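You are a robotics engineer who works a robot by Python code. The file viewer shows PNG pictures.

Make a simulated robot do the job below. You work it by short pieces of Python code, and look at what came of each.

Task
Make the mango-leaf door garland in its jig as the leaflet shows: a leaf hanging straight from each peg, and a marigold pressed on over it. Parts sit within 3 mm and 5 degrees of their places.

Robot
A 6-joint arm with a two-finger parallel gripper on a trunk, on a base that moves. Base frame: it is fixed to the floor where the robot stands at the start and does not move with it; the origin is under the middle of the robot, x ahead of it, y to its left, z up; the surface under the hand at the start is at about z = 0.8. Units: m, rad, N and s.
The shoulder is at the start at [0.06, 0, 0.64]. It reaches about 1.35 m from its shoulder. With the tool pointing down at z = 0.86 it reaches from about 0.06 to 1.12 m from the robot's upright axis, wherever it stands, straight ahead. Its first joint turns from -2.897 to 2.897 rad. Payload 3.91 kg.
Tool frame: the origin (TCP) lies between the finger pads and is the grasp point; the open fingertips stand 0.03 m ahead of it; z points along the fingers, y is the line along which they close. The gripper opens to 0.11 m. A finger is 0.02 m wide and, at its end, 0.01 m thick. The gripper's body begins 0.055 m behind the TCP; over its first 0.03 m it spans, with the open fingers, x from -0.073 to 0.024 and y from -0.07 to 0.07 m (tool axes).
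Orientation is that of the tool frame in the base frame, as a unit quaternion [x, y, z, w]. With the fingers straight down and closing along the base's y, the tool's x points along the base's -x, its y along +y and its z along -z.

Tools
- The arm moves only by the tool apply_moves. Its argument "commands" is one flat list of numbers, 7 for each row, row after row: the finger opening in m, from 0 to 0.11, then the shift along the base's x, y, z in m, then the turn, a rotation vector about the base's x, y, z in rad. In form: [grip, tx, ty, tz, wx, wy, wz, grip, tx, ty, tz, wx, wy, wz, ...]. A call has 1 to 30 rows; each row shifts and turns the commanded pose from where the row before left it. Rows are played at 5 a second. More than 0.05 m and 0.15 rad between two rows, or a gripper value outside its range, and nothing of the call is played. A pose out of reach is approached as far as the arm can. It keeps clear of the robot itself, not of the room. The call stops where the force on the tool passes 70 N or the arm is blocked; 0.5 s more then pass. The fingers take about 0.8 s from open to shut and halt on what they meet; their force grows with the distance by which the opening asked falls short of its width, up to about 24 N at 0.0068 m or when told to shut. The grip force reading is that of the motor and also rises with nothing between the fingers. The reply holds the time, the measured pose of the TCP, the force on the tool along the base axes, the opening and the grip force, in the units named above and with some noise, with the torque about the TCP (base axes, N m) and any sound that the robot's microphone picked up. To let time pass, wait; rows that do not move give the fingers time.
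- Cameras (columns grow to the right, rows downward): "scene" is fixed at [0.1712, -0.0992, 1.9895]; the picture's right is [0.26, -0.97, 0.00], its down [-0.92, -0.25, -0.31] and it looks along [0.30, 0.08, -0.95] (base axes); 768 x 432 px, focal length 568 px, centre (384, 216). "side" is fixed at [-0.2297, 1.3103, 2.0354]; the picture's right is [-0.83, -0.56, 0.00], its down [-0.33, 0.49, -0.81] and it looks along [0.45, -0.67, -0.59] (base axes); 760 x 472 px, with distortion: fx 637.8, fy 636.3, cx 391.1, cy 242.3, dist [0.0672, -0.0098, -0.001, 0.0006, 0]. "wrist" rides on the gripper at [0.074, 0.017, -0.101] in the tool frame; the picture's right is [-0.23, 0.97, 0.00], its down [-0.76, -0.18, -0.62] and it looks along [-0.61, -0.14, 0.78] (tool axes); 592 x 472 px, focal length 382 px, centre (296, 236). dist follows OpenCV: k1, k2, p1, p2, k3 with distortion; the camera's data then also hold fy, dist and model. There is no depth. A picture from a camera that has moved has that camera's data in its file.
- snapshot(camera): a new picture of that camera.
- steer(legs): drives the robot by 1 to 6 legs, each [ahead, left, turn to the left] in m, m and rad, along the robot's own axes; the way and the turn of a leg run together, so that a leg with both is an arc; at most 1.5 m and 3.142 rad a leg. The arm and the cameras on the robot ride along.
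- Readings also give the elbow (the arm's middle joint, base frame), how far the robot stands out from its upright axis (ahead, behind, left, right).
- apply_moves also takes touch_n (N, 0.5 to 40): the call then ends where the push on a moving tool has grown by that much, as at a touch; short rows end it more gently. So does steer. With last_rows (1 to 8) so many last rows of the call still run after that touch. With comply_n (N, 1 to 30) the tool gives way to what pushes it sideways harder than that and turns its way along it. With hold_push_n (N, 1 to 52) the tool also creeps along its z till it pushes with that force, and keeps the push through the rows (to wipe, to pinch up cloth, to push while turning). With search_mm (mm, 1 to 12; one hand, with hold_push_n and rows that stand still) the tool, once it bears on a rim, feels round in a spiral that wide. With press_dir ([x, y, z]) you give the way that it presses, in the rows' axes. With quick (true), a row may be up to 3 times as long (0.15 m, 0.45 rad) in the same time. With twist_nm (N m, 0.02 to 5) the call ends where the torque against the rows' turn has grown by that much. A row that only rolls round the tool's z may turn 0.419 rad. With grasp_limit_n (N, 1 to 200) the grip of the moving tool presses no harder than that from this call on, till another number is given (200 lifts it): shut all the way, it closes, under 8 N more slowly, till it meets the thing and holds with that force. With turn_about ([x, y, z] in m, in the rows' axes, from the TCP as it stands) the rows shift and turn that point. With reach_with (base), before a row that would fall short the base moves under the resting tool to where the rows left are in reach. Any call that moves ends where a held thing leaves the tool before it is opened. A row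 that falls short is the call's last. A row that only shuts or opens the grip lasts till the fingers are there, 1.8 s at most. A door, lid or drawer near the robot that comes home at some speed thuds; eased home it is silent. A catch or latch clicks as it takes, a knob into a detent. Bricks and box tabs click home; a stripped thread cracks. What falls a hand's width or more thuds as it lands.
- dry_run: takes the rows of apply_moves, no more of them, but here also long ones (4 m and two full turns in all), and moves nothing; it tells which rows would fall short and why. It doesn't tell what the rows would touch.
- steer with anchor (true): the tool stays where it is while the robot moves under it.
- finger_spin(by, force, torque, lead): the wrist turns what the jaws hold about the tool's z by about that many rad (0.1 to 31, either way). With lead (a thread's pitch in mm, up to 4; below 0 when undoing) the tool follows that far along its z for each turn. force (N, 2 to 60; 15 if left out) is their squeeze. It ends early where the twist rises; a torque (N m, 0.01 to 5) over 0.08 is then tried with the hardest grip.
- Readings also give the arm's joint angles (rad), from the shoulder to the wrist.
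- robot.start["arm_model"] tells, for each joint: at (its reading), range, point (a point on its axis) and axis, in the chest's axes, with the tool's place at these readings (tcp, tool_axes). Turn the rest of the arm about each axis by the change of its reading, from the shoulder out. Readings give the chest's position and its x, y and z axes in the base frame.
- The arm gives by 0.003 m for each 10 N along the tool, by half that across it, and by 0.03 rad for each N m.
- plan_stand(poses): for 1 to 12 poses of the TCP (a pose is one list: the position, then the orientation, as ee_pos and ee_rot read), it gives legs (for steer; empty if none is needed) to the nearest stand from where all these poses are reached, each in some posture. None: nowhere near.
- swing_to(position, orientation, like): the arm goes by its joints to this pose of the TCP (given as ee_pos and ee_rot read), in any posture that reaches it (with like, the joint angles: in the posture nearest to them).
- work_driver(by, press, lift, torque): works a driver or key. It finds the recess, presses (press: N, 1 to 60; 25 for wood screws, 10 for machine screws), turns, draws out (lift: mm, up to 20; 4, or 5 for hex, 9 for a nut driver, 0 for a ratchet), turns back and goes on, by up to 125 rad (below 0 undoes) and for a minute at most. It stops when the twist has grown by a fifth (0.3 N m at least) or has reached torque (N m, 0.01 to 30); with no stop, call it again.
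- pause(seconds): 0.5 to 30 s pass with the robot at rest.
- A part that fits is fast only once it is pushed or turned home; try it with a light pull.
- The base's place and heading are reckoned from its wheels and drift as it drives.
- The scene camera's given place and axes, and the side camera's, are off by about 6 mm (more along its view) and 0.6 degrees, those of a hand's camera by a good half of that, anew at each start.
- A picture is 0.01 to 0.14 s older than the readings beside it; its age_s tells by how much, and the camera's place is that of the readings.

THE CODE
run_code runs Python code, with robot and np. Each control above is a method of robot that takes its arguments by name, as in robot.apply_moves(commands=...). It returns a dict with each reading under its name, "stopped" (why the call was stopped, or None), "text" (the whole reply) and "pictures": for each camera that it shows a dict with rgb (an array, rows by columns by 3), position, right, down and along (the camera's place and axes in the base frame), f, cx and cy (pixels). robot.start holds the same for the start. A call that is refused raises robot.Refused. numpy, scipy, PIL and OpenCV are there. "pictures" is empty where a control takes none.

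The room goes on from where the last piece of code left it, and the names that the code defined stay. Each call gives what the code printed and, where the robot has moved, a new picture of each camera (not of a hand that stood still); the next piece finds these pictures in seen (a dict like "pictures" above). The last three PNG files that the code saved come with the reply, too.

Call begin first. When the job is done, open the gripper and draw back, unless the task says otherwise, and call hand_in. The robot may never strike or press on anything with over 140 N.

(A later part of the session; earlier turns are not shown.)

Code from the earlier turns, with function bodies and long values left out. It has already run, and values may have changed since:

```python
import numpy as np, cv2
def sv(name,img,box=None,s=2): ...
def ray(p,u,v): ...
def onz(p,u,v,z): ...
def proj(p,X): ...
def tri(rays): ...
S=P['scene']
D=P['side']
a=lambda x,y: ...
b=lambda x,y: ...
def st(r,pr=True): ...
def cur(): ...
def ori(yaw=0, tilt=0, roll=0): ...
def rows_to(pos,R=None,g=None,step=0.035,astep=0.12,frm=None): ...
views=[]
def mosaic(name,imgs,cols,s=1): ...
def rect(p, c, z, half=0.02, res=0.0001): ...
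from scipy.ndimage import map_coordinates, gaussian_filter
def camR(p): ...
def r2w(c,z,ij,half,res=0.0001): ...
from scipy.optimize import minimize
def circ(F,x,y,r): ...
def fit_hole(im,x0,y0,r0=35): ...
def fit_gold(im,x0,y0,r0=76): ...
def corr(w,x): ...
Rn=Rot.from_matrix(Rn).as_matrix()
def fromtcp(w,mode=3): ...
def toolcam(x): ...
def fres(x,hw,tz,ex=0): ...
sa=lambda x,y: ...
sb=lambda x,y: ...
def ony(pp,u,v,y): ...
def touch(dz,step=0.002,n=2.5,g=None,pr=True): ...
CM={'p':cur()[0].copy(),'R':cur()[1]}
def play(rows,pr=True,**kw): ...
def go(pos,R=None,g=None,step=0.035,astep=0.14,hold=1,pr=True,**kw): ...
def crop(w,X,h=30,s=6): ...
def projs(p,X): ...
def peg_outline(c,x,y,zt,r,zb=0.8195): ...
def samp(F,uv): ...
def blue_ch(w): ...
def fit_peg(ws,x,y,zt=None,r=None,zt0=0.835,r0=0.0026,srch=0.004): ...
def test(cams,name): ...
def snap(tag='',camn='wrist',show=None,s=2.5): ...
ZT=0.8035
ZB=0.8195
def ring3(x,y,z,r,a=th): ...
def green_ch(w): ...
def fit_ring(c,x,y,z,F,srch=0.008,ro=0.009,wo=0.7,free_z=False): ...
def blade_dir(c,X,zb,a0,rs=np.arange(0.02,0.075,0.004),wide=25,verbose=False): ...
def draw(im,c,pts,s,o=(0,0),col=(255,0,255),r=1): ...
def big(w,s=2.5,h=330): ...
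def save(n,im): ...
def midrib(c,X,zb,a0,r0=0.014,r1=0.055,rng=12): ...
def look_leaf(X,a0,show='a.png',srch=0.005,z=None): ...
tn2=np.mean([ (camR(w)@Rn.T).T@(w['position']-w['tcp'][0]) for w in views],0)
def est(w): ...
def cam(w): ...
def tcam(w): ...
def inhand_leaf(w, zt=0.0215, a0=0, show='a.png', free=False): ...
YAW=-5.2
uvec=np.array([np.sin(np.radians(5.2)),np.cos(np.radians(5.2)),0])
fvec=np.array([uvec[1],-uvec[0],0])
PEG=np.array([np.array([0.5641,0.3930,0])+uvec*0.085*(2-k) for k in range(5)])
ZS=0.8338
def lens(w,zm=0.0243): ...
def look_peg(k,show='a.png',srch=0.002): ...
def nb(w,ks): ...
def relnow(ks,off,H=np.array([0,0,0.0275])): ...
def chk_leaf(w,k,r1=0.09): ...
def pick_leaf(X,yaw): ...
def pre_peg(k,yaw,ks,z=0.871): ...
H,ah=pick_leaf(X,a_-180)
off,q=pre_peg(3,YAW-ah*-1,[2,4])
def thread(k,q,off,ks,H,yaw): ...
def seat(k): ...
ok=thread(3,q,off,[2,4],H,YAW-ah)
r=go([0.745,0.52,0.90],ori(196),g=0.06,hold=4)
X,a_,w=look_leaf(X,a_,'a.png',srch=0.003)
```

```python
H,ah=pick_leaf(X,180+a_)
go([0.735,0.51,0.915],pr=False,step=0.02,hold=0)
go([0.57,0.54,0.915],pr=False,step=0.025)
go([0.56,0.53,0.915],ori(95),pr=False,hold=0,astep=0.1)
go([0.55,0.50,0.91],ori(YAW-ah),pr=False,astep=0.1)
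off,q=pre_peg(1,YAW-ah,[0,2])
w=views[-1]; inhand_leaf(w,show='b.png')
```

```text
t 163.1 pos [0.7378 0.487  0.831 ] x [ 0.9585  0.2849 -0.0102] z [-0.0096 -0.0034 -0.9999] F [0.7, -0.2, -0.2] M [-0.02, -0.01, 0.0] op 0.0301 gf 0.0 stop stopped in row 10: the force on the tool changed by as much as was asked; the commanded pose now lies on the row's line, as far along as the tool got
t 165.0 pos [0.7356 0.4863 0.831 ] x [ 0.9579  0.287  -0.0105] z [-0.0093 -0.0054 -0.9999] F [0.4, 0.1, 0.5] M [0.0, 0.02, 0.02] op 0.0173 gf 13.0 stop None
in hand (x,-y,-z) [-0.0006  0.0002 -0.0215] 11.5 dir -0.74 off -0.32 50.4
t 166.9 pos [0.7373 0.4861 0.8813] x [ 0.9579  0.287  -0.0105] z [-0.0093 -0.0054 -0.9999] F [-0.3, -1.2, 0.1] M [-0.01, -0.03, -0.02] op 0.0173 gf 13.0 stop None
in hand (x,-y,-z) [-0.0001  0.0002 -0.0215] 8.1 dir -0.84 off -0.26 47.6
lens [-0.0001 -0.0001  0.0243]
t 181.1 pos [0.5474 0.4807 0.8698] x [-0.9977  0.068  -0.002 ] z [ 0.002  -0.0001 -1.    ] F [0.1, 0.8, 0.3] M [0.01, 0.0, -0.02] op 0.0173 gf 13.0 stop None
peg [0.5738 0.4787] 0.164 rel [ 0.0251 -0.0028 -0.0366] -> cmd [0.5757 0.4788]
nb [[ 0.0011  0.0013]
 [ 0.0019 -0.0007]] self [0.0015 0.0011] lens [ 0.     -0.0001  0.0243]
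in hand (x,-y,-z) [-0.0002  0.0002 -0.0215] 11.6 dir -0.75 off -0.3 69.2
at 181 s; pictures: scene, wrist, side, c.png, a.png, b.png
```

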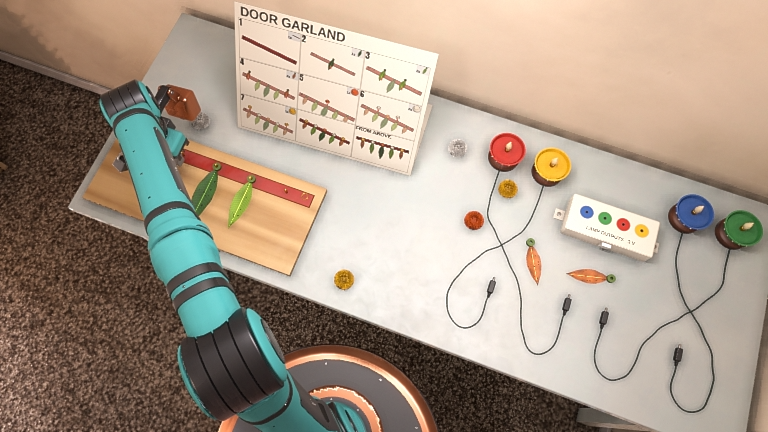

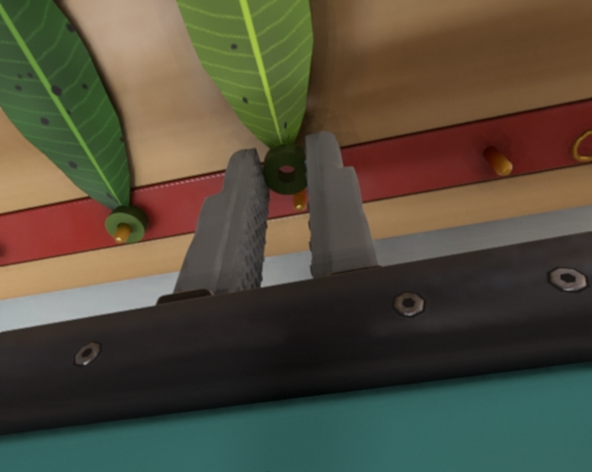

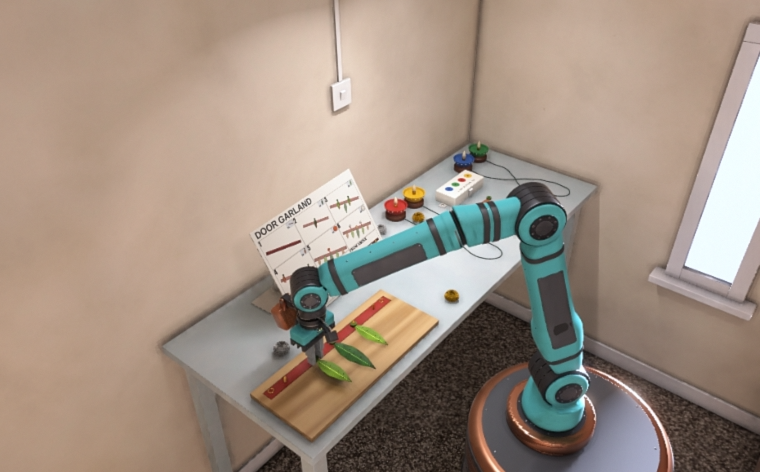

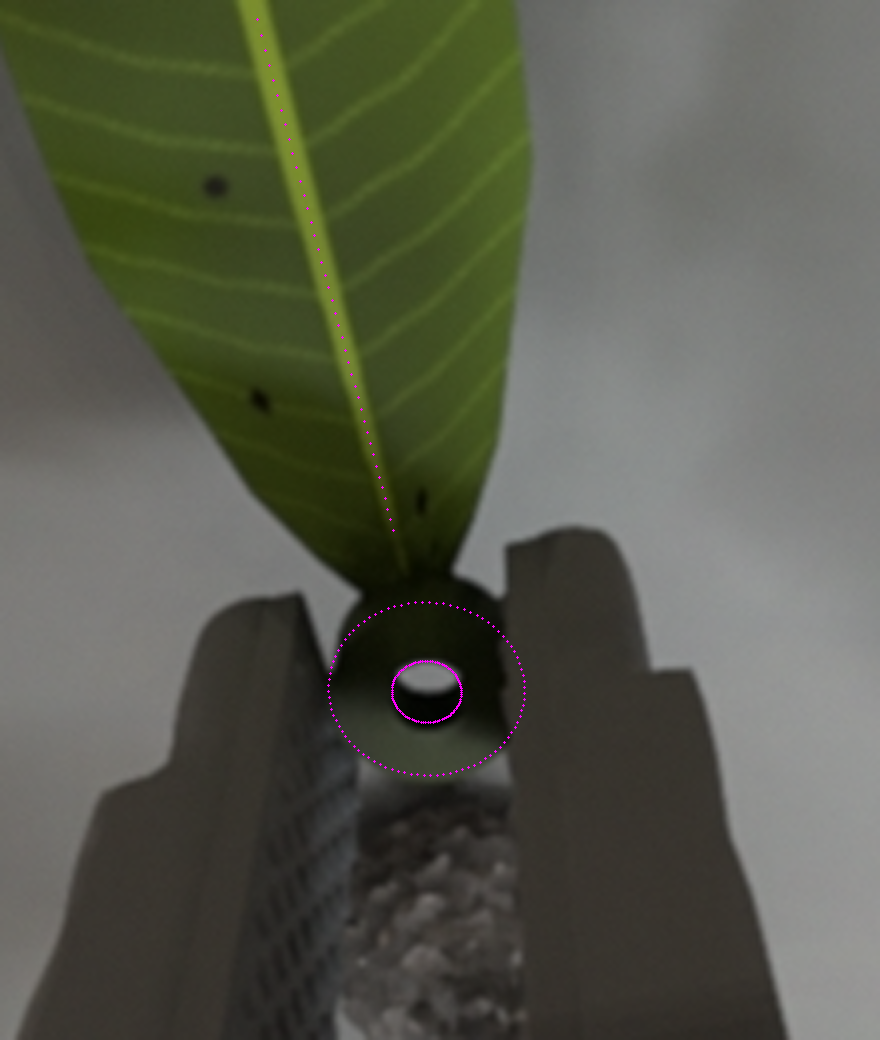

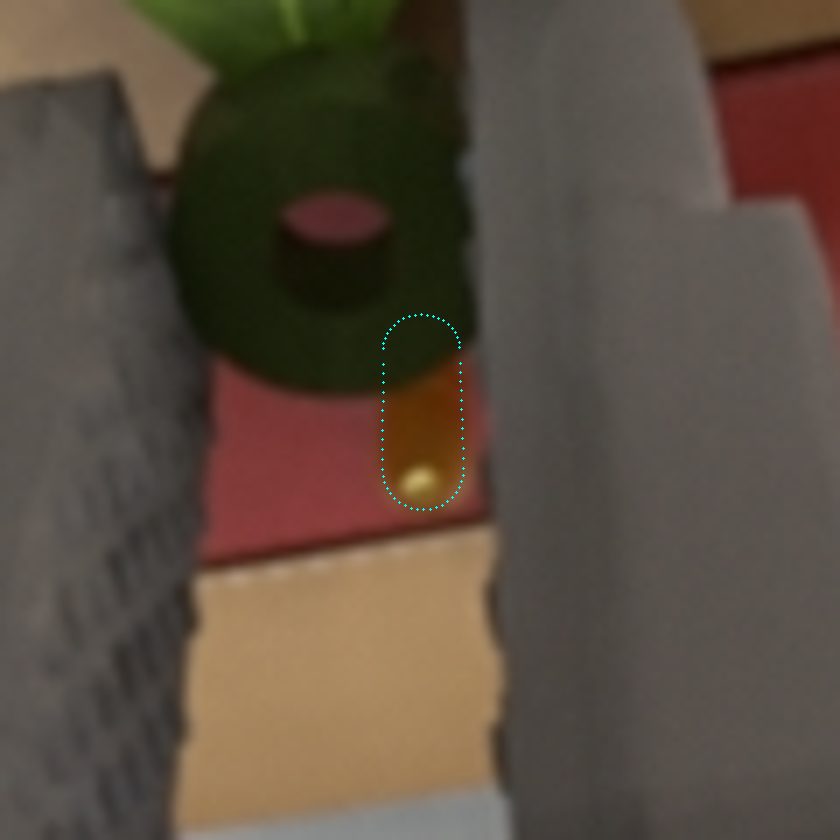

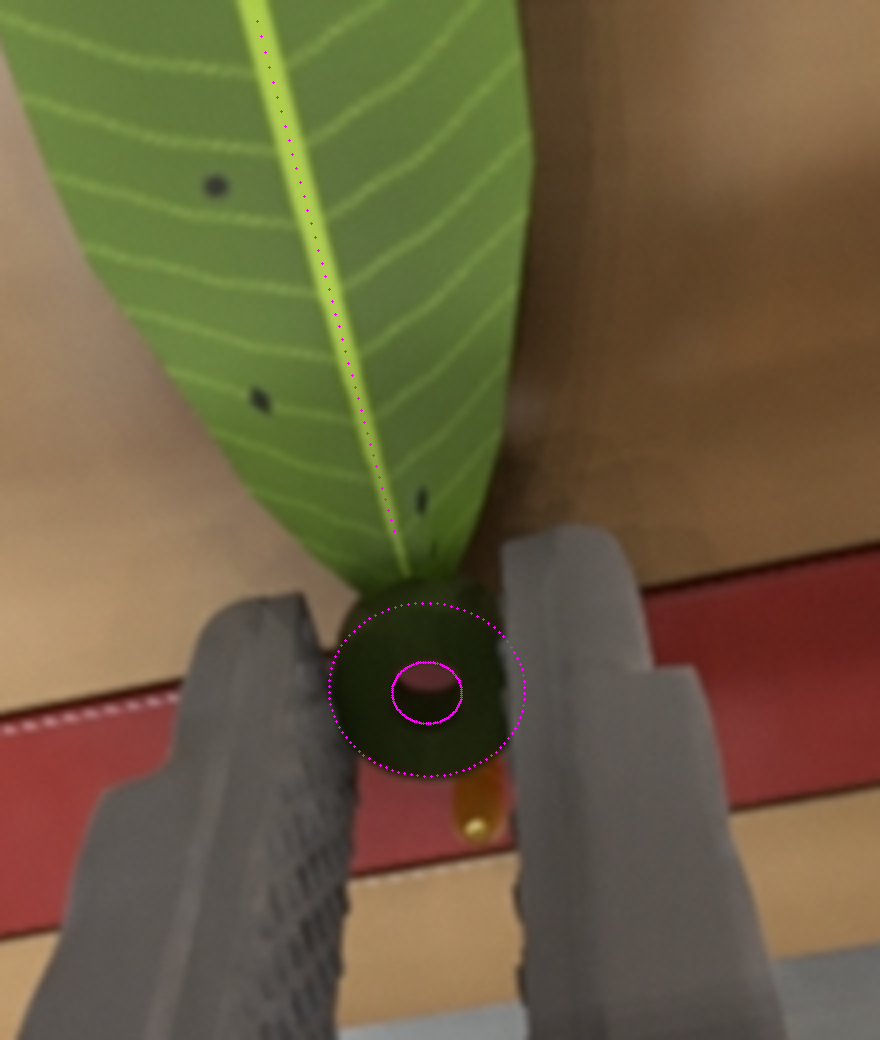

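```python
def resync(w,gain=0.8):
    Rm=camR(w)@Rn.T; m=0.5*(w['position']-Rm@tn2)+0.5*w['tcp'][0]
    d=m-CM['p']; CM['p']=CM['p']+gain*d; print('resync',d*1e3)
def thread(k,q,off,ks,H,yaw):
    w=views[-1]; p,Rm=est(w); R=ori(yaw)
    rel=np.r_[q,0]-R.as_matrix()@H-p
    resync(w)
    go([CM['p'][0]+rel[0],CM['p'][1]+rel[1],0.8685],R,step=0.005,hold=5)
    for it in range(4):
        e,w=relnow(ks,off,H)
        if np.linalg.norm(e)<0.0008: break
        if np.linalg.norm(e)>0.004: print('large error, stop'); return False
        play([[0,*(e*0.8),0,0,0,0]]+[[0,0,0,0,0,0,0]]*4,pr=False)
    play([[0,*(e*0.6),-0.001,0,0,0]],pr=False)
    r=touch(0.0115,0.001,2.5)
    w=snap('ins'); sv('a.png',w['rgb'],(200,80,380,240),5)
    return not r['stopped']
ok=thread(1,q,off,[0,2],H,YAW-ah)
if ok: seat(1)
```

```text
resync [-3.4169 -0.2105 -1.0192]
t 183.4 pos [0.5725 0.4772 0.8675] x [-0.9977  0.068  -0.002 ] z [ 0.002  -0.0001 -1.    ] F [0.0, -0.4, -0.5] M [0.05, 0.0, -0.01] op 0.0173 gf 12.7 stop None
peg - hole (mm) [-0.4263  0.1262] spacing 0.17150185938083798 est-cmd [-0.528  -0.3639 -0.5651]
t 186.6 pos [0.5728 0.4791 0.8549] x [-0.9977  0.068  -0.002 ] z [ 0.002  -0.0001 -1.    ] F [0.5, -0.6, 0.3] M [-0.01, 0.01, 0.02] op 0.0173 gf 12.4 stop None
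t 189.4 pos [0.5722 0.4782 0.8473] x [-0.9977  0.068  -0.002 ] z [ 0.002  -0.0001 -1.    ] F [0.1, 1.0, -0.4] M [-0.01, 0.0, 0.02] op 0.0173 gf 12.6 stop stopped in row 12: the force on the tool changed by as much as was asked; the commanded pose now lies on the row's line, as far along as the tool got
t 190.0 pos [0.5724 0.4778 0.847 ] x [-0.9977  0.068  -0.002 ] z [ 0.002  -0.0001 -1.    ] F [0.4, 1.2, 1.7] M [-0.03, 0.02, 0.01] op 0.0173 gf 13.4 stop None
['mean force: [0.04, 0.07, 0.86]']
t 191.0 pos [0.5718 0.4777 0.8472] x [-0.9973  0.074  -0.0021] z [ 0.0019 -0.0021 -1.    ] F [0.0, 0.1, -0.7] M [0.0, 0.01, -0.01] op 0.0301 gf 0.0 stop None
t 193.9 pos [0.5124 0.4833 0.8998] x [-0.9963  0.0859 -0.0101] z [ 0.0099 -0.0024 -0.9999] F [0.2, 0.2, -0.8] M [0.0, 0.0, -0.02] op 0.11 gf 0.2 stop None
leaf 1 dir 175.0 dev 0.2 off -0.25 67.8
at 194 s; pictures: scene, wrist, side, a.png, b.png
```

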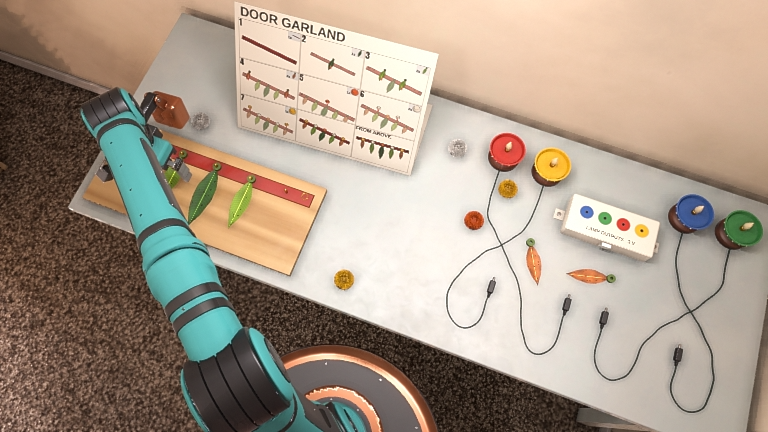

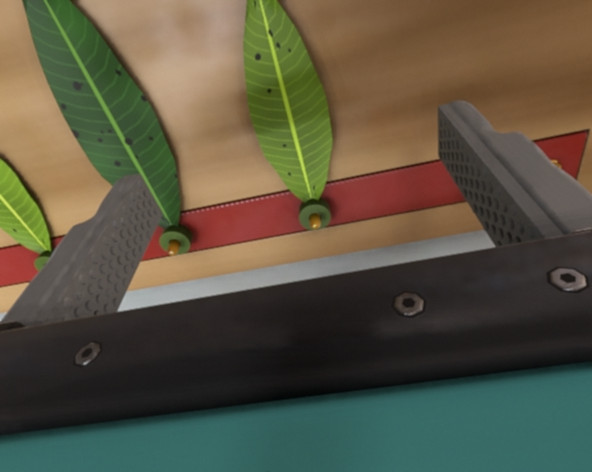

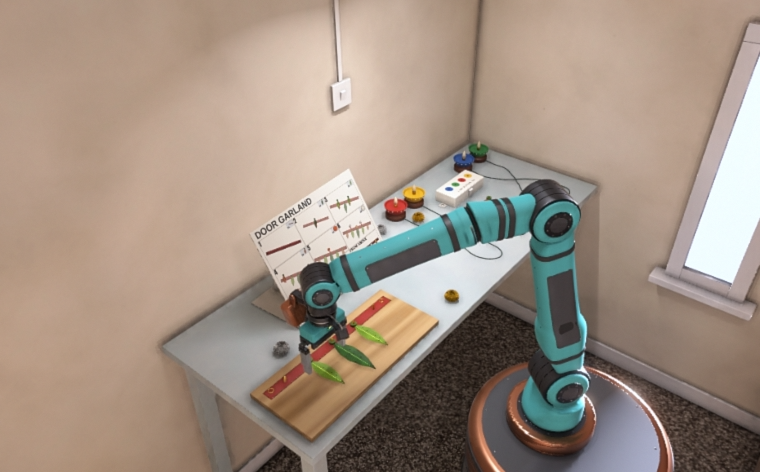

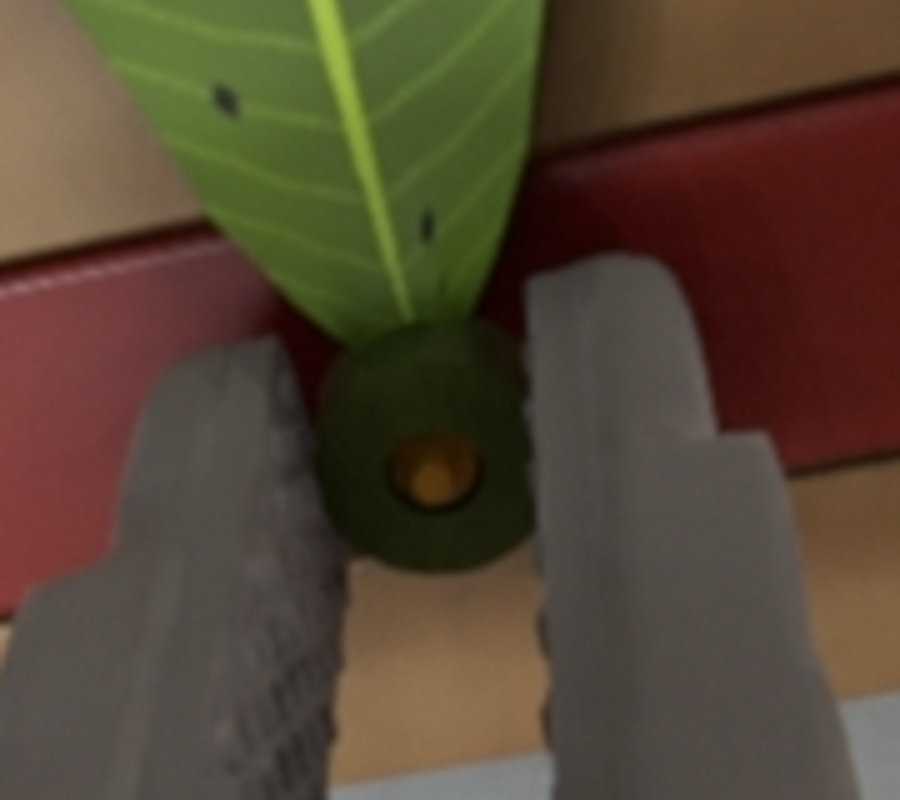

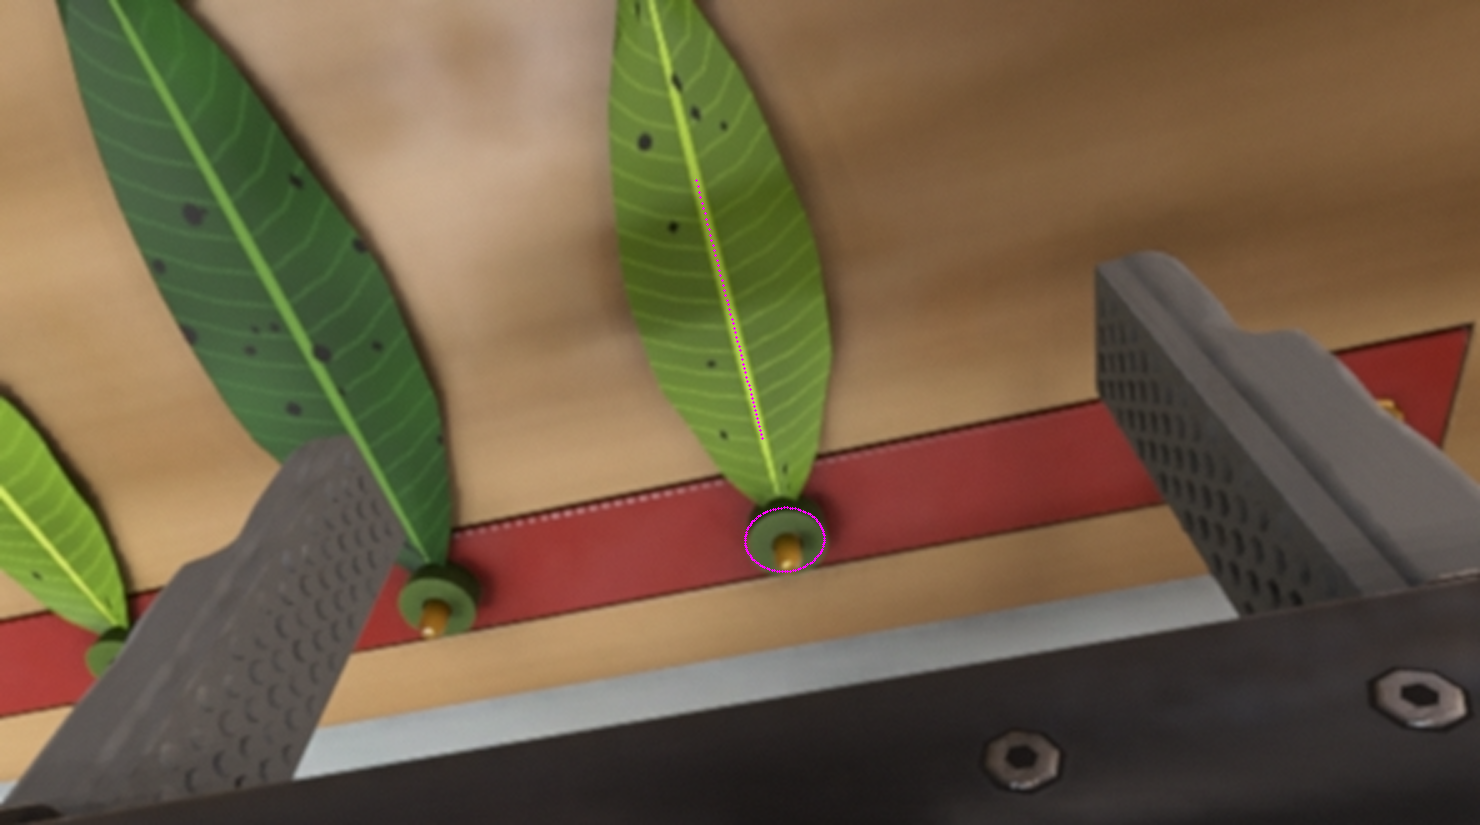

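```python
print('box corner',tri([ray(S,*b(962,330)),ray(D,*c2)]) if False else '')
cc_=lambda x,y:(200+x/3.5,160+y/3.5)
print('blue socket',tri([ray(S,*b(1003,392)),ray(D,*cc_(872,101))]))
go([0.50,0.40,0.93],ori(YAW),pr=False,hold=0)
go([0.50,-0.33,0.93],ori(20),step=0.045,pr=False,g=0.06)
go([0.55,-0.325,0.895],ori(20),g=0.06,hold=4)
resync(snap('s'),0.5)
X,a_,w=look_leaf([0.58,-0.315],200,'a.png',srch=0.012)
```

```text
box corner 
blue socket (array([ 0.6631, -0.4076,  0.8606]), [0.010850859910868, 0.010850859910867943])
t 201.3 pos [ 0.5512 -0.3244  0.8959] x [-0.9394 -0.3426 -0.0082] z [ 0.0075  0.0034 -1.    ] F [-0.2, -0.3, -0.3] M [0.01, -0.02, 0.0] op 0.0601 gf 0.1 stop None
resync [0.6974 0.3994 0.3025]
ring [ 0.5821 -0.3237  0.8095] 36.5 dir 200.43 off -0.39 41.0
at 201 s; pictures: scene, wrist, side, a.png
```

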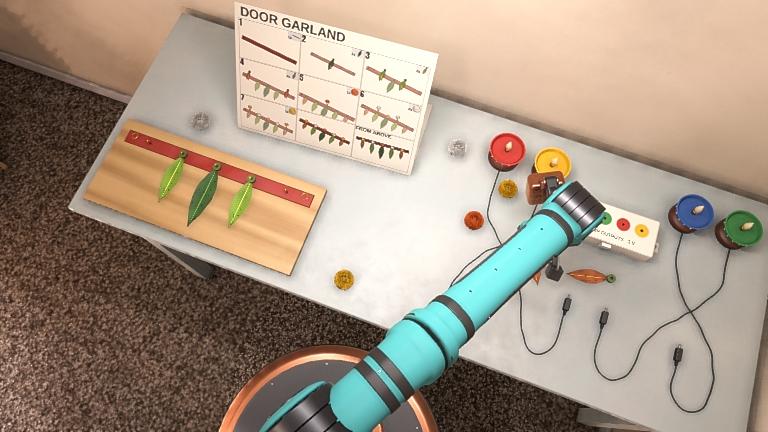

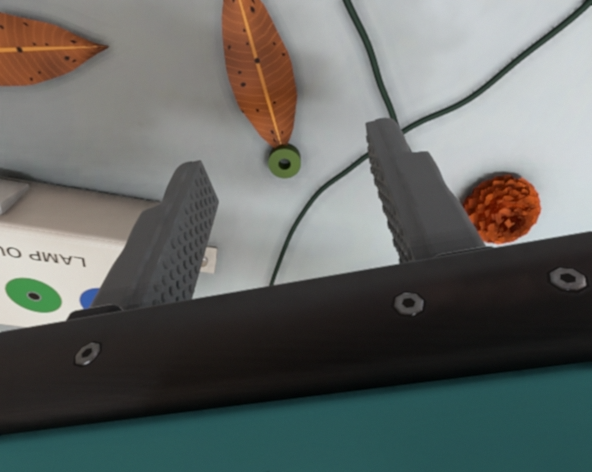

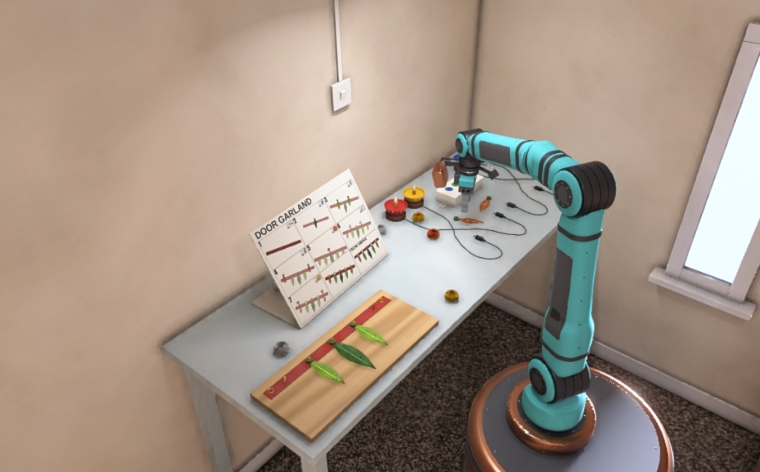

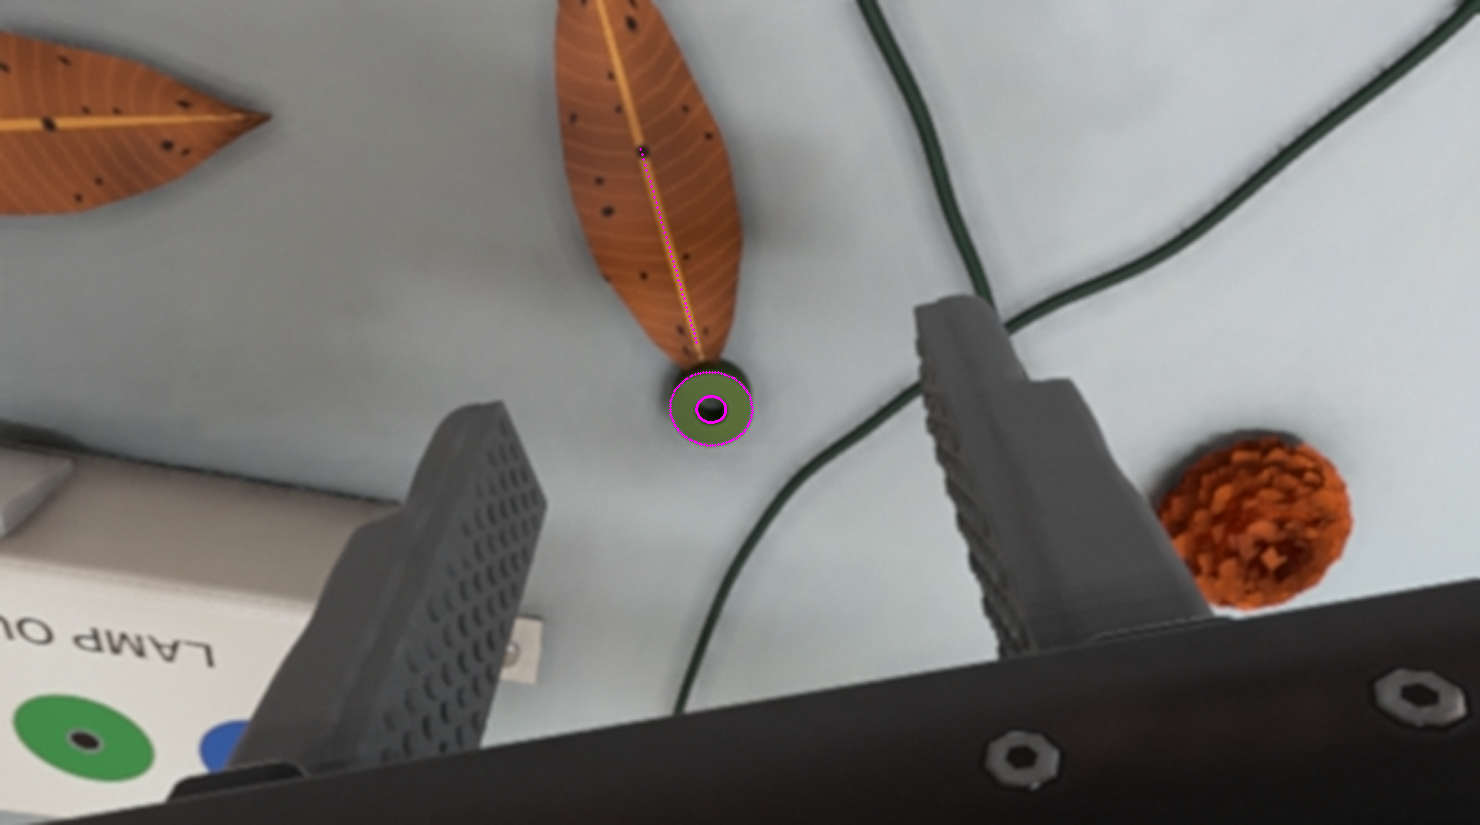

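```python
c=cam(w); Rm=ori(a_-180).as_matrix()
for u in [(750,540),(800,478),(850,440),(915,390)]: print(Rm.T@(onz(c,u[0]/2.5,u[1]/2.5,ZT+0.002)-X))
go([X[0],X[1],0.875],ori(a_-180),g=0.028,step=0.015,hold=1,pr=False)
go([X[0],X[1],0.85],ori(a_-180),g=0.028,step=0.008,hold=4)
X,a_,w=look_leaf(X,a_,'a.png',srch=0.003)
```

```text
[-0.0395 -0.0006  0.004 ]
[-0.0246  0.0151  0.004 ]
[-0.0173  0.0283  0.004 ]
[-0.0082  0.0444  0.004 ]
t 204.2 pos [ 0.5819 -0.3226  0.8506] x [-0.9359 -0.3522 -0.0098] z [ 0.0098  0.0018 -1.    ] F [0.4, 1.4, 0.7] M [0.0, 0.0, 0.0] op 0.0283 gf 0.1 stop None
ring [ 0.5814 -0.3242  0.8095] 23.7 dir 200.24 off -0.32 51.0
at 204 s; pictures: scene, wrist, side, a.png
```

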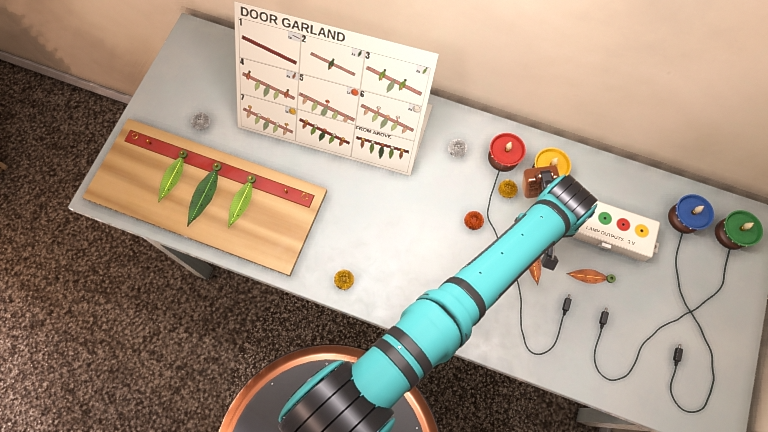

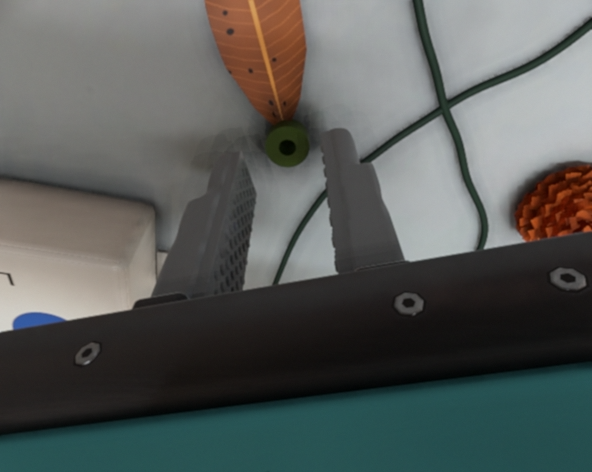

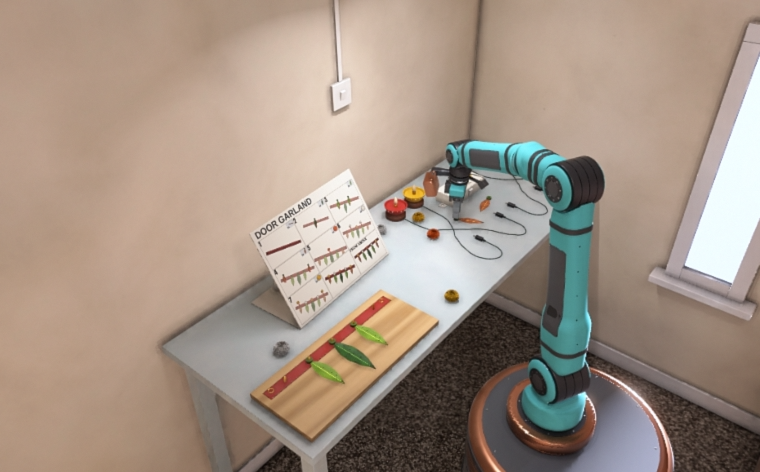

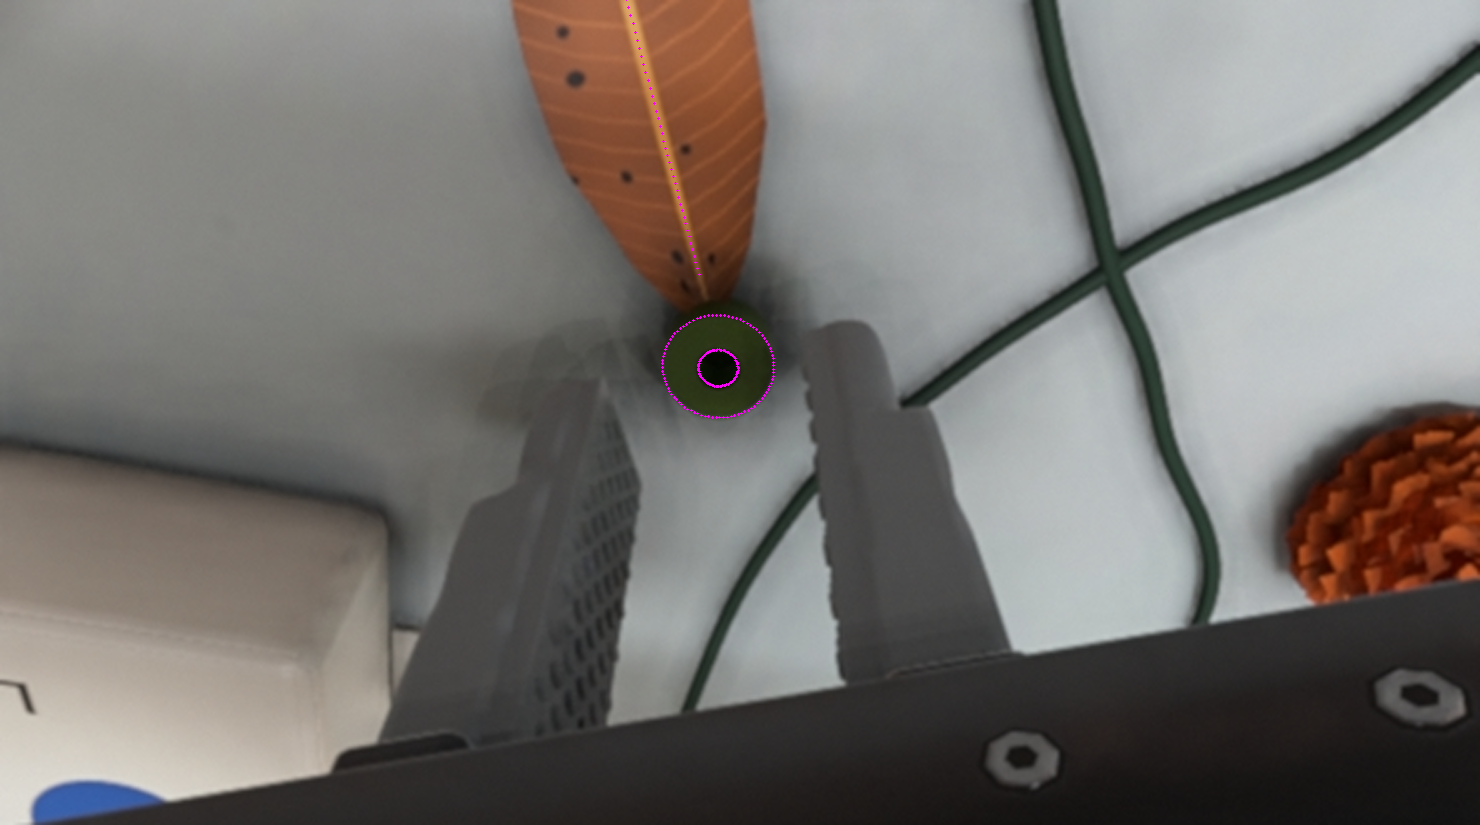

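```python
def pick_leaf(X,yaw,g=0.028):
    go([X[0],X[1],0.834],ori(yaw),g=g,step=0.005,hold=1,pr=False)
    touch(0.007,0.0007,2.0)
    play([[g,0,0,0.0008,0,0,0],[g,0,0,0,0,0,0]],pr=False)
    play([[0.0,0,0,0,0,0,0]]*3,grasp_limit_n=14)
    w=snap('grip'); H0,a0=inhand_leaf(w,show=None)
    go(CM['p']+[0,0,0.05],step=0.01,hold=3)
    w=snap('held'); H,ah=inhand_leaf(w,show='c.png'); Hl=lens(w); print('lens',Hl)
    return np.array([Hl[0],Hl[1],0.0275]),ah
GOLD={0:PEG[0]+0.0423*uvec+0.0043*fvec,4:PEG[4]-0.0423*uvec+0.0043*fvec}
def fit_goldring(w,k):
    c=cam(w); im=w['rgb'].astype(float); F=gaussian_filter(np.sqrt(np.maximum(im[...,1]-im[...,2],0)+5),0.7)
    f=lambda q:-np.mean(samp(F,projs(c,ring3(q[0]*1e-3,q[1]*1e-3,0.821,0.0067))))
    x,y=GOLD[k][:2]*1e3
    best=min((f([x+a,y+b]),x+a,y+b) for a in range(-4,5) for b in range(-4,5))
    s=minimize(f,best[1:],method='Nelder-Mead',options={'initial_simplex':np.array(best[1:])+np.array([[0,0],[0.5,0],[0,0.5]])})
    print('gold',s.x-[x,y],-s.fun); return s.x*1e-3
def nb(w,ks):
    out=[]
    for k in ks:
        if isinstance(k,str): g=fit_goldring(w,int(k[1])); out+=[g,g]
        else: out.append(fit_peg([w],*PEG[k,:2],zt=ZS,r=0.00255,srch=0.002)[0])
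    return np.array(out)
def pre_peg(k,yaw,ks,z=0.871):
    tgt=PEG[k]-0.023*fvec+0.002*uvec
    go([tgt[0],tgt[1],0.905],ori(yaw),step=0.04,pr=False)
    go([tgt[0],tgt[1],z],ori(yaw),step=0.008,hold=5)
    resync(snap('s'),0.6)
    rel,Rm,w=look_peg(k)
    q=fit_peg([w],*PEG[k,:2],zt=ZS,r=0.00255,srch=0.002)[0]; N=nb(w,ks); print('off',q-N.mean(0),'self',q-PEG[k,:2], 'lens',lens(w))
    return q-N.mean(0),q
H,ah=pick_leaf(X,a_-180)
go([0.55,-0.32,0.92],pr=False,step=0.02,hold=0)
go([0.52,0.0,0.92],ori(YAW-ah),pr=False,hold=0)
go([0.54,0.52,0.91],ori(YAW-ah),pr=False,hold=0)
off,q=pre_peg(0,YAW-ah,[1,'g0'])
inhand_leaf(views[-1],show=None)
```

```text
t 207.9 pos [ 0.5813 -0.3239  0.8302] x [-0.9388 -0.3444 -0.0082] z [ 0.0075  0.0034 -1.    ] F [1.2, 0.9, 1.1] M [-0.05, -0.05, 0.0] op 0.0283 gf 0.6 stop stopped in row 9: the force on the tool changed by as much as was asked; the commanded pose now lies on the row's line, as far along as the tool got
t 209.5 pos [ 0.5816 -0.324   0.8322] x [-0.938  -0.3466 -0.0089] z [ 0.0068  0.0073 -0.9999] F [-0.5, -0.4, 1.5] M [0.03, -0.03, 0.0] op 0.0173 gf 14.3 stop None
in hand (x,-y,-z) [-0.0007  0.0001 -0.0215] 10.9 dir 0.01 off -0.32 40.7
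t 211.4 pos [ 0.582  -0.3243  0.88  ] x [-0.938  -0.3466 -0.0089] z [ 0.0068  0.0073 -0.9999] F [0.4, 0.3, 0.1] M [0.01, -0.02, -0.01] op 0.0173 gf 13.8 stop None
in hand (x,-y,-z) [ 0.     -0.0001 -0.0215] 9.0 dir -0.01 off -0.03 40.3
lens [-0.0003 -0.      0.0243]
t 222.4 pos [0.5564 0.5688 0.8697] x [-0.9958  0.0919 -0.0021] z [ 0.0019 -0.0021 -1.    ] F [1.1, 1.2, -0.3] M [-0.02, -0.01, -0.03] op 0.0173 gf 13.8 stop None
resync [-1.0015  1.5812 -1.4295]
peg [0.581  0.5619] 0.132 rel [ 0.0246 -0.0057 -0.036 ] -> cmd [0.5813 0.5616]
gold [ 1.2802 -0.6169] 7.405336906776309
off [-0.0032  0.001 ] self [ 0.001  -0.0004] lens [-0.0003 -0.      0.0243]
in hand (x,-y,-z) [-0.0006  0.0001 -0.0215] 11.8 dir 0.07 off -0.32 43.2
at 222 s; pictures: scene, wrist, side, c.png, a.png
```

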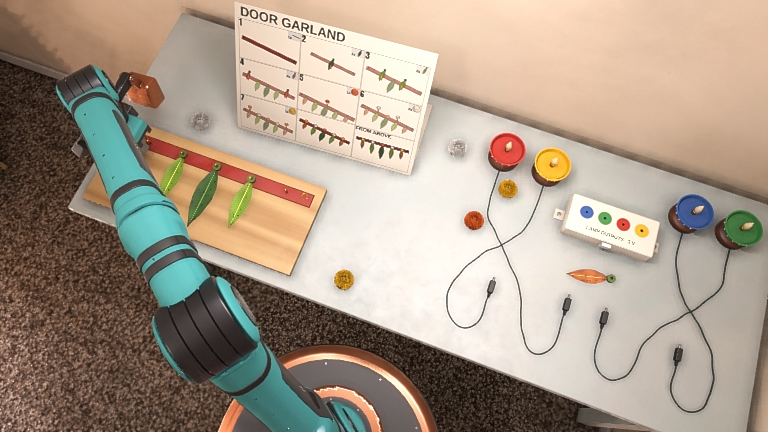

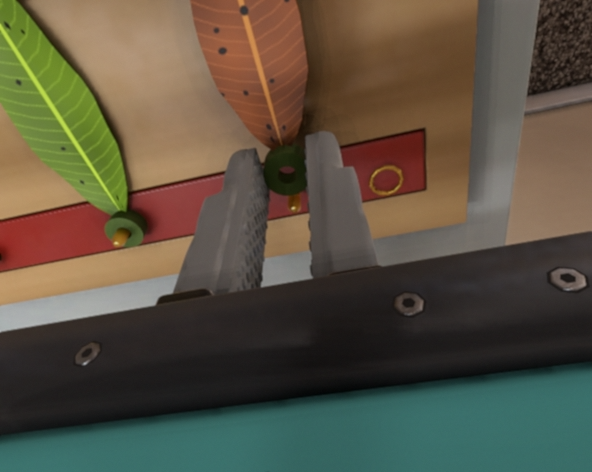

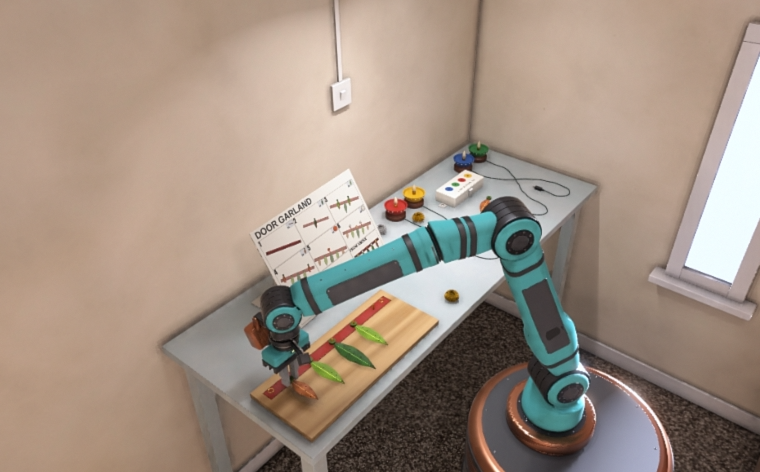

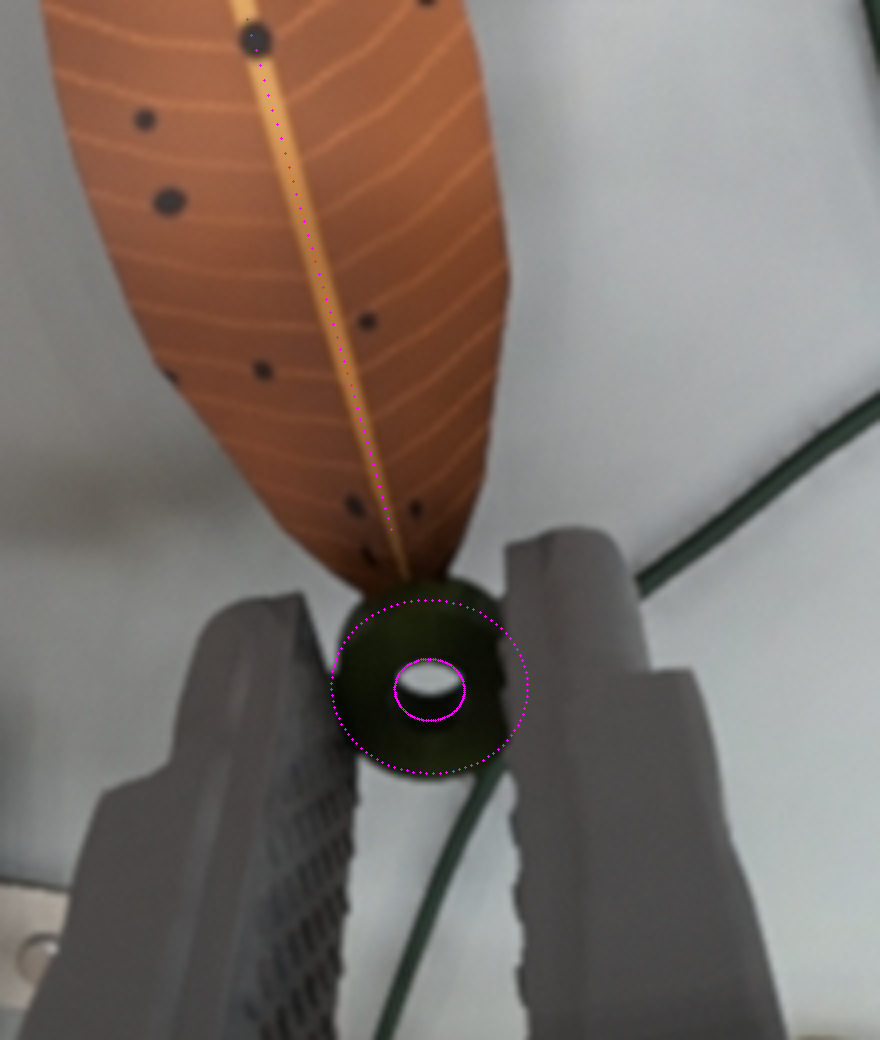

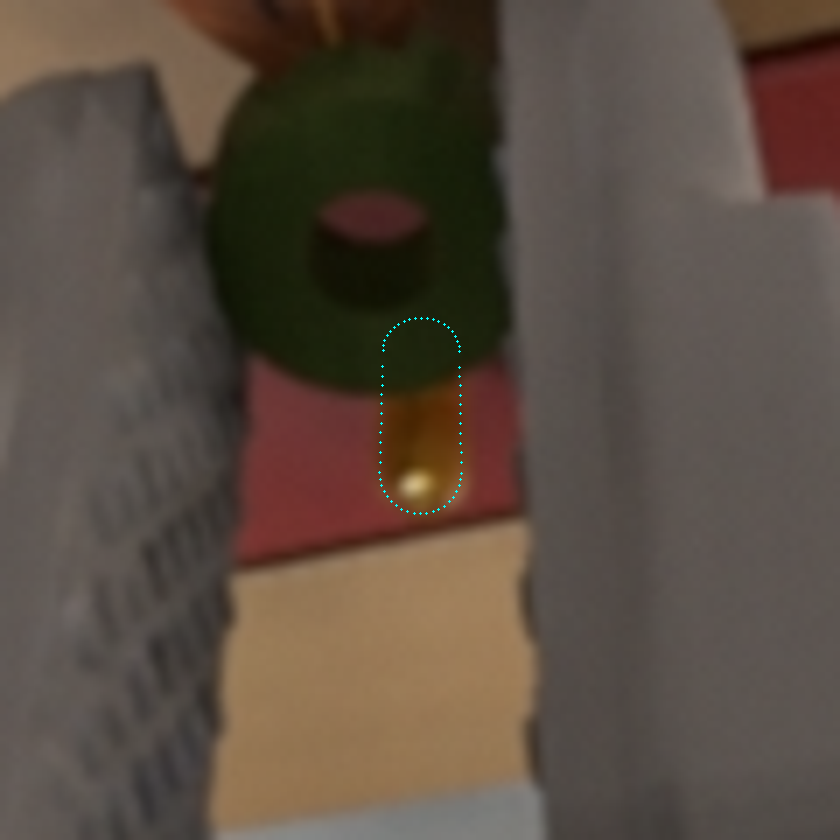

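```python
ok=thread(0,q,off,[1,'g0'],H,YAW-ah)
if ok: seat(0)
```

```text
resync [-0.4006  0.6325 -0.5718]
t 224.5 pos [0.5803 0.5605 0.8675] x [-0.9958  0.0919 -0.0021] z [ 0.0019 -0.0021 -1.    ] F [0.3, 0.0, 0.8] M [-0.01, 0.02, 0.0] op 0.0173 gf 13.8 stop None
gold [0.7372 0.1408] 6.9485618874952415
peg - hole (mm) [-0.6186  1.0684] spacing 0.12787833302525256 est-cmd [-0.1784 -0.3179 -0.0515]
gold [ 1.0777 -0.051 ] 6.647768330812818
peg - hole (mm) [0.5171 0.0703] spacing 0.1282172439811297 est-cmd [-0.4351 -0.4775 -0.0679]
t 228.7 pos [0.5802 0.5627 0.8567] x [-0.9958  0.0919 -0.0021] z [ 0.0019 -0.0021 -1.    ] F [0.5, 0.0, 1.0] M [0.01, -0.03, 0.04] op 0.0173 gf 13.5 stop None
t 231.8 pos [0.58   0.5631 0.8473] x [-0.9958  0.0919 -0.0021] z [ 0.0019 -0.0021 -1.    ] F [0.0, 0.6, 0.6] M [0.01, 0.0, -0.02] op 0.0173 gf 13.9 stop stopped in row 13: the force on the tool changed by as much as was asked; the commanded pose now lies on the row's line, as far along as the tool got
t 232.4 pos [0.5799 0.564  0.8489] x [-0.9958  0.0919 -0.0021] z [ 0.0019 -0.0021 -1.    ] F [0.0, 0.0, -0.2] M [0.01, -0.03, -0.02] op 0.0173 gf 13.9 stop None
['mean force: [-0.02, 0.1, -0.18]']
t 233.6 pos [0.58   0.5643 0.8486] x [-0.9958  0.0919 -0.0022] z [ 0.0018 -0.0041 -1.    ] F [-1.3, 0.4, -0.3] M [0.02, 0.0, 0.0] op 0.0302 gf 0.0 stop None
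t 236.6 pos [0.52   0.5673 0.9014] x [-0.9957  0.0919 -0.0102] z [ 0.0098 -0.0045 -0.9999] F [0.3, -0.1, -0.2] M [0.01, 0.03, 0.0] op 0.1101 gf 0.0 stop None
leaf 0 dir 174.43 dev -0.37 off -0.29 43.2
at 237 s; pictures: scene, wrist, side, a.png, b.png
```

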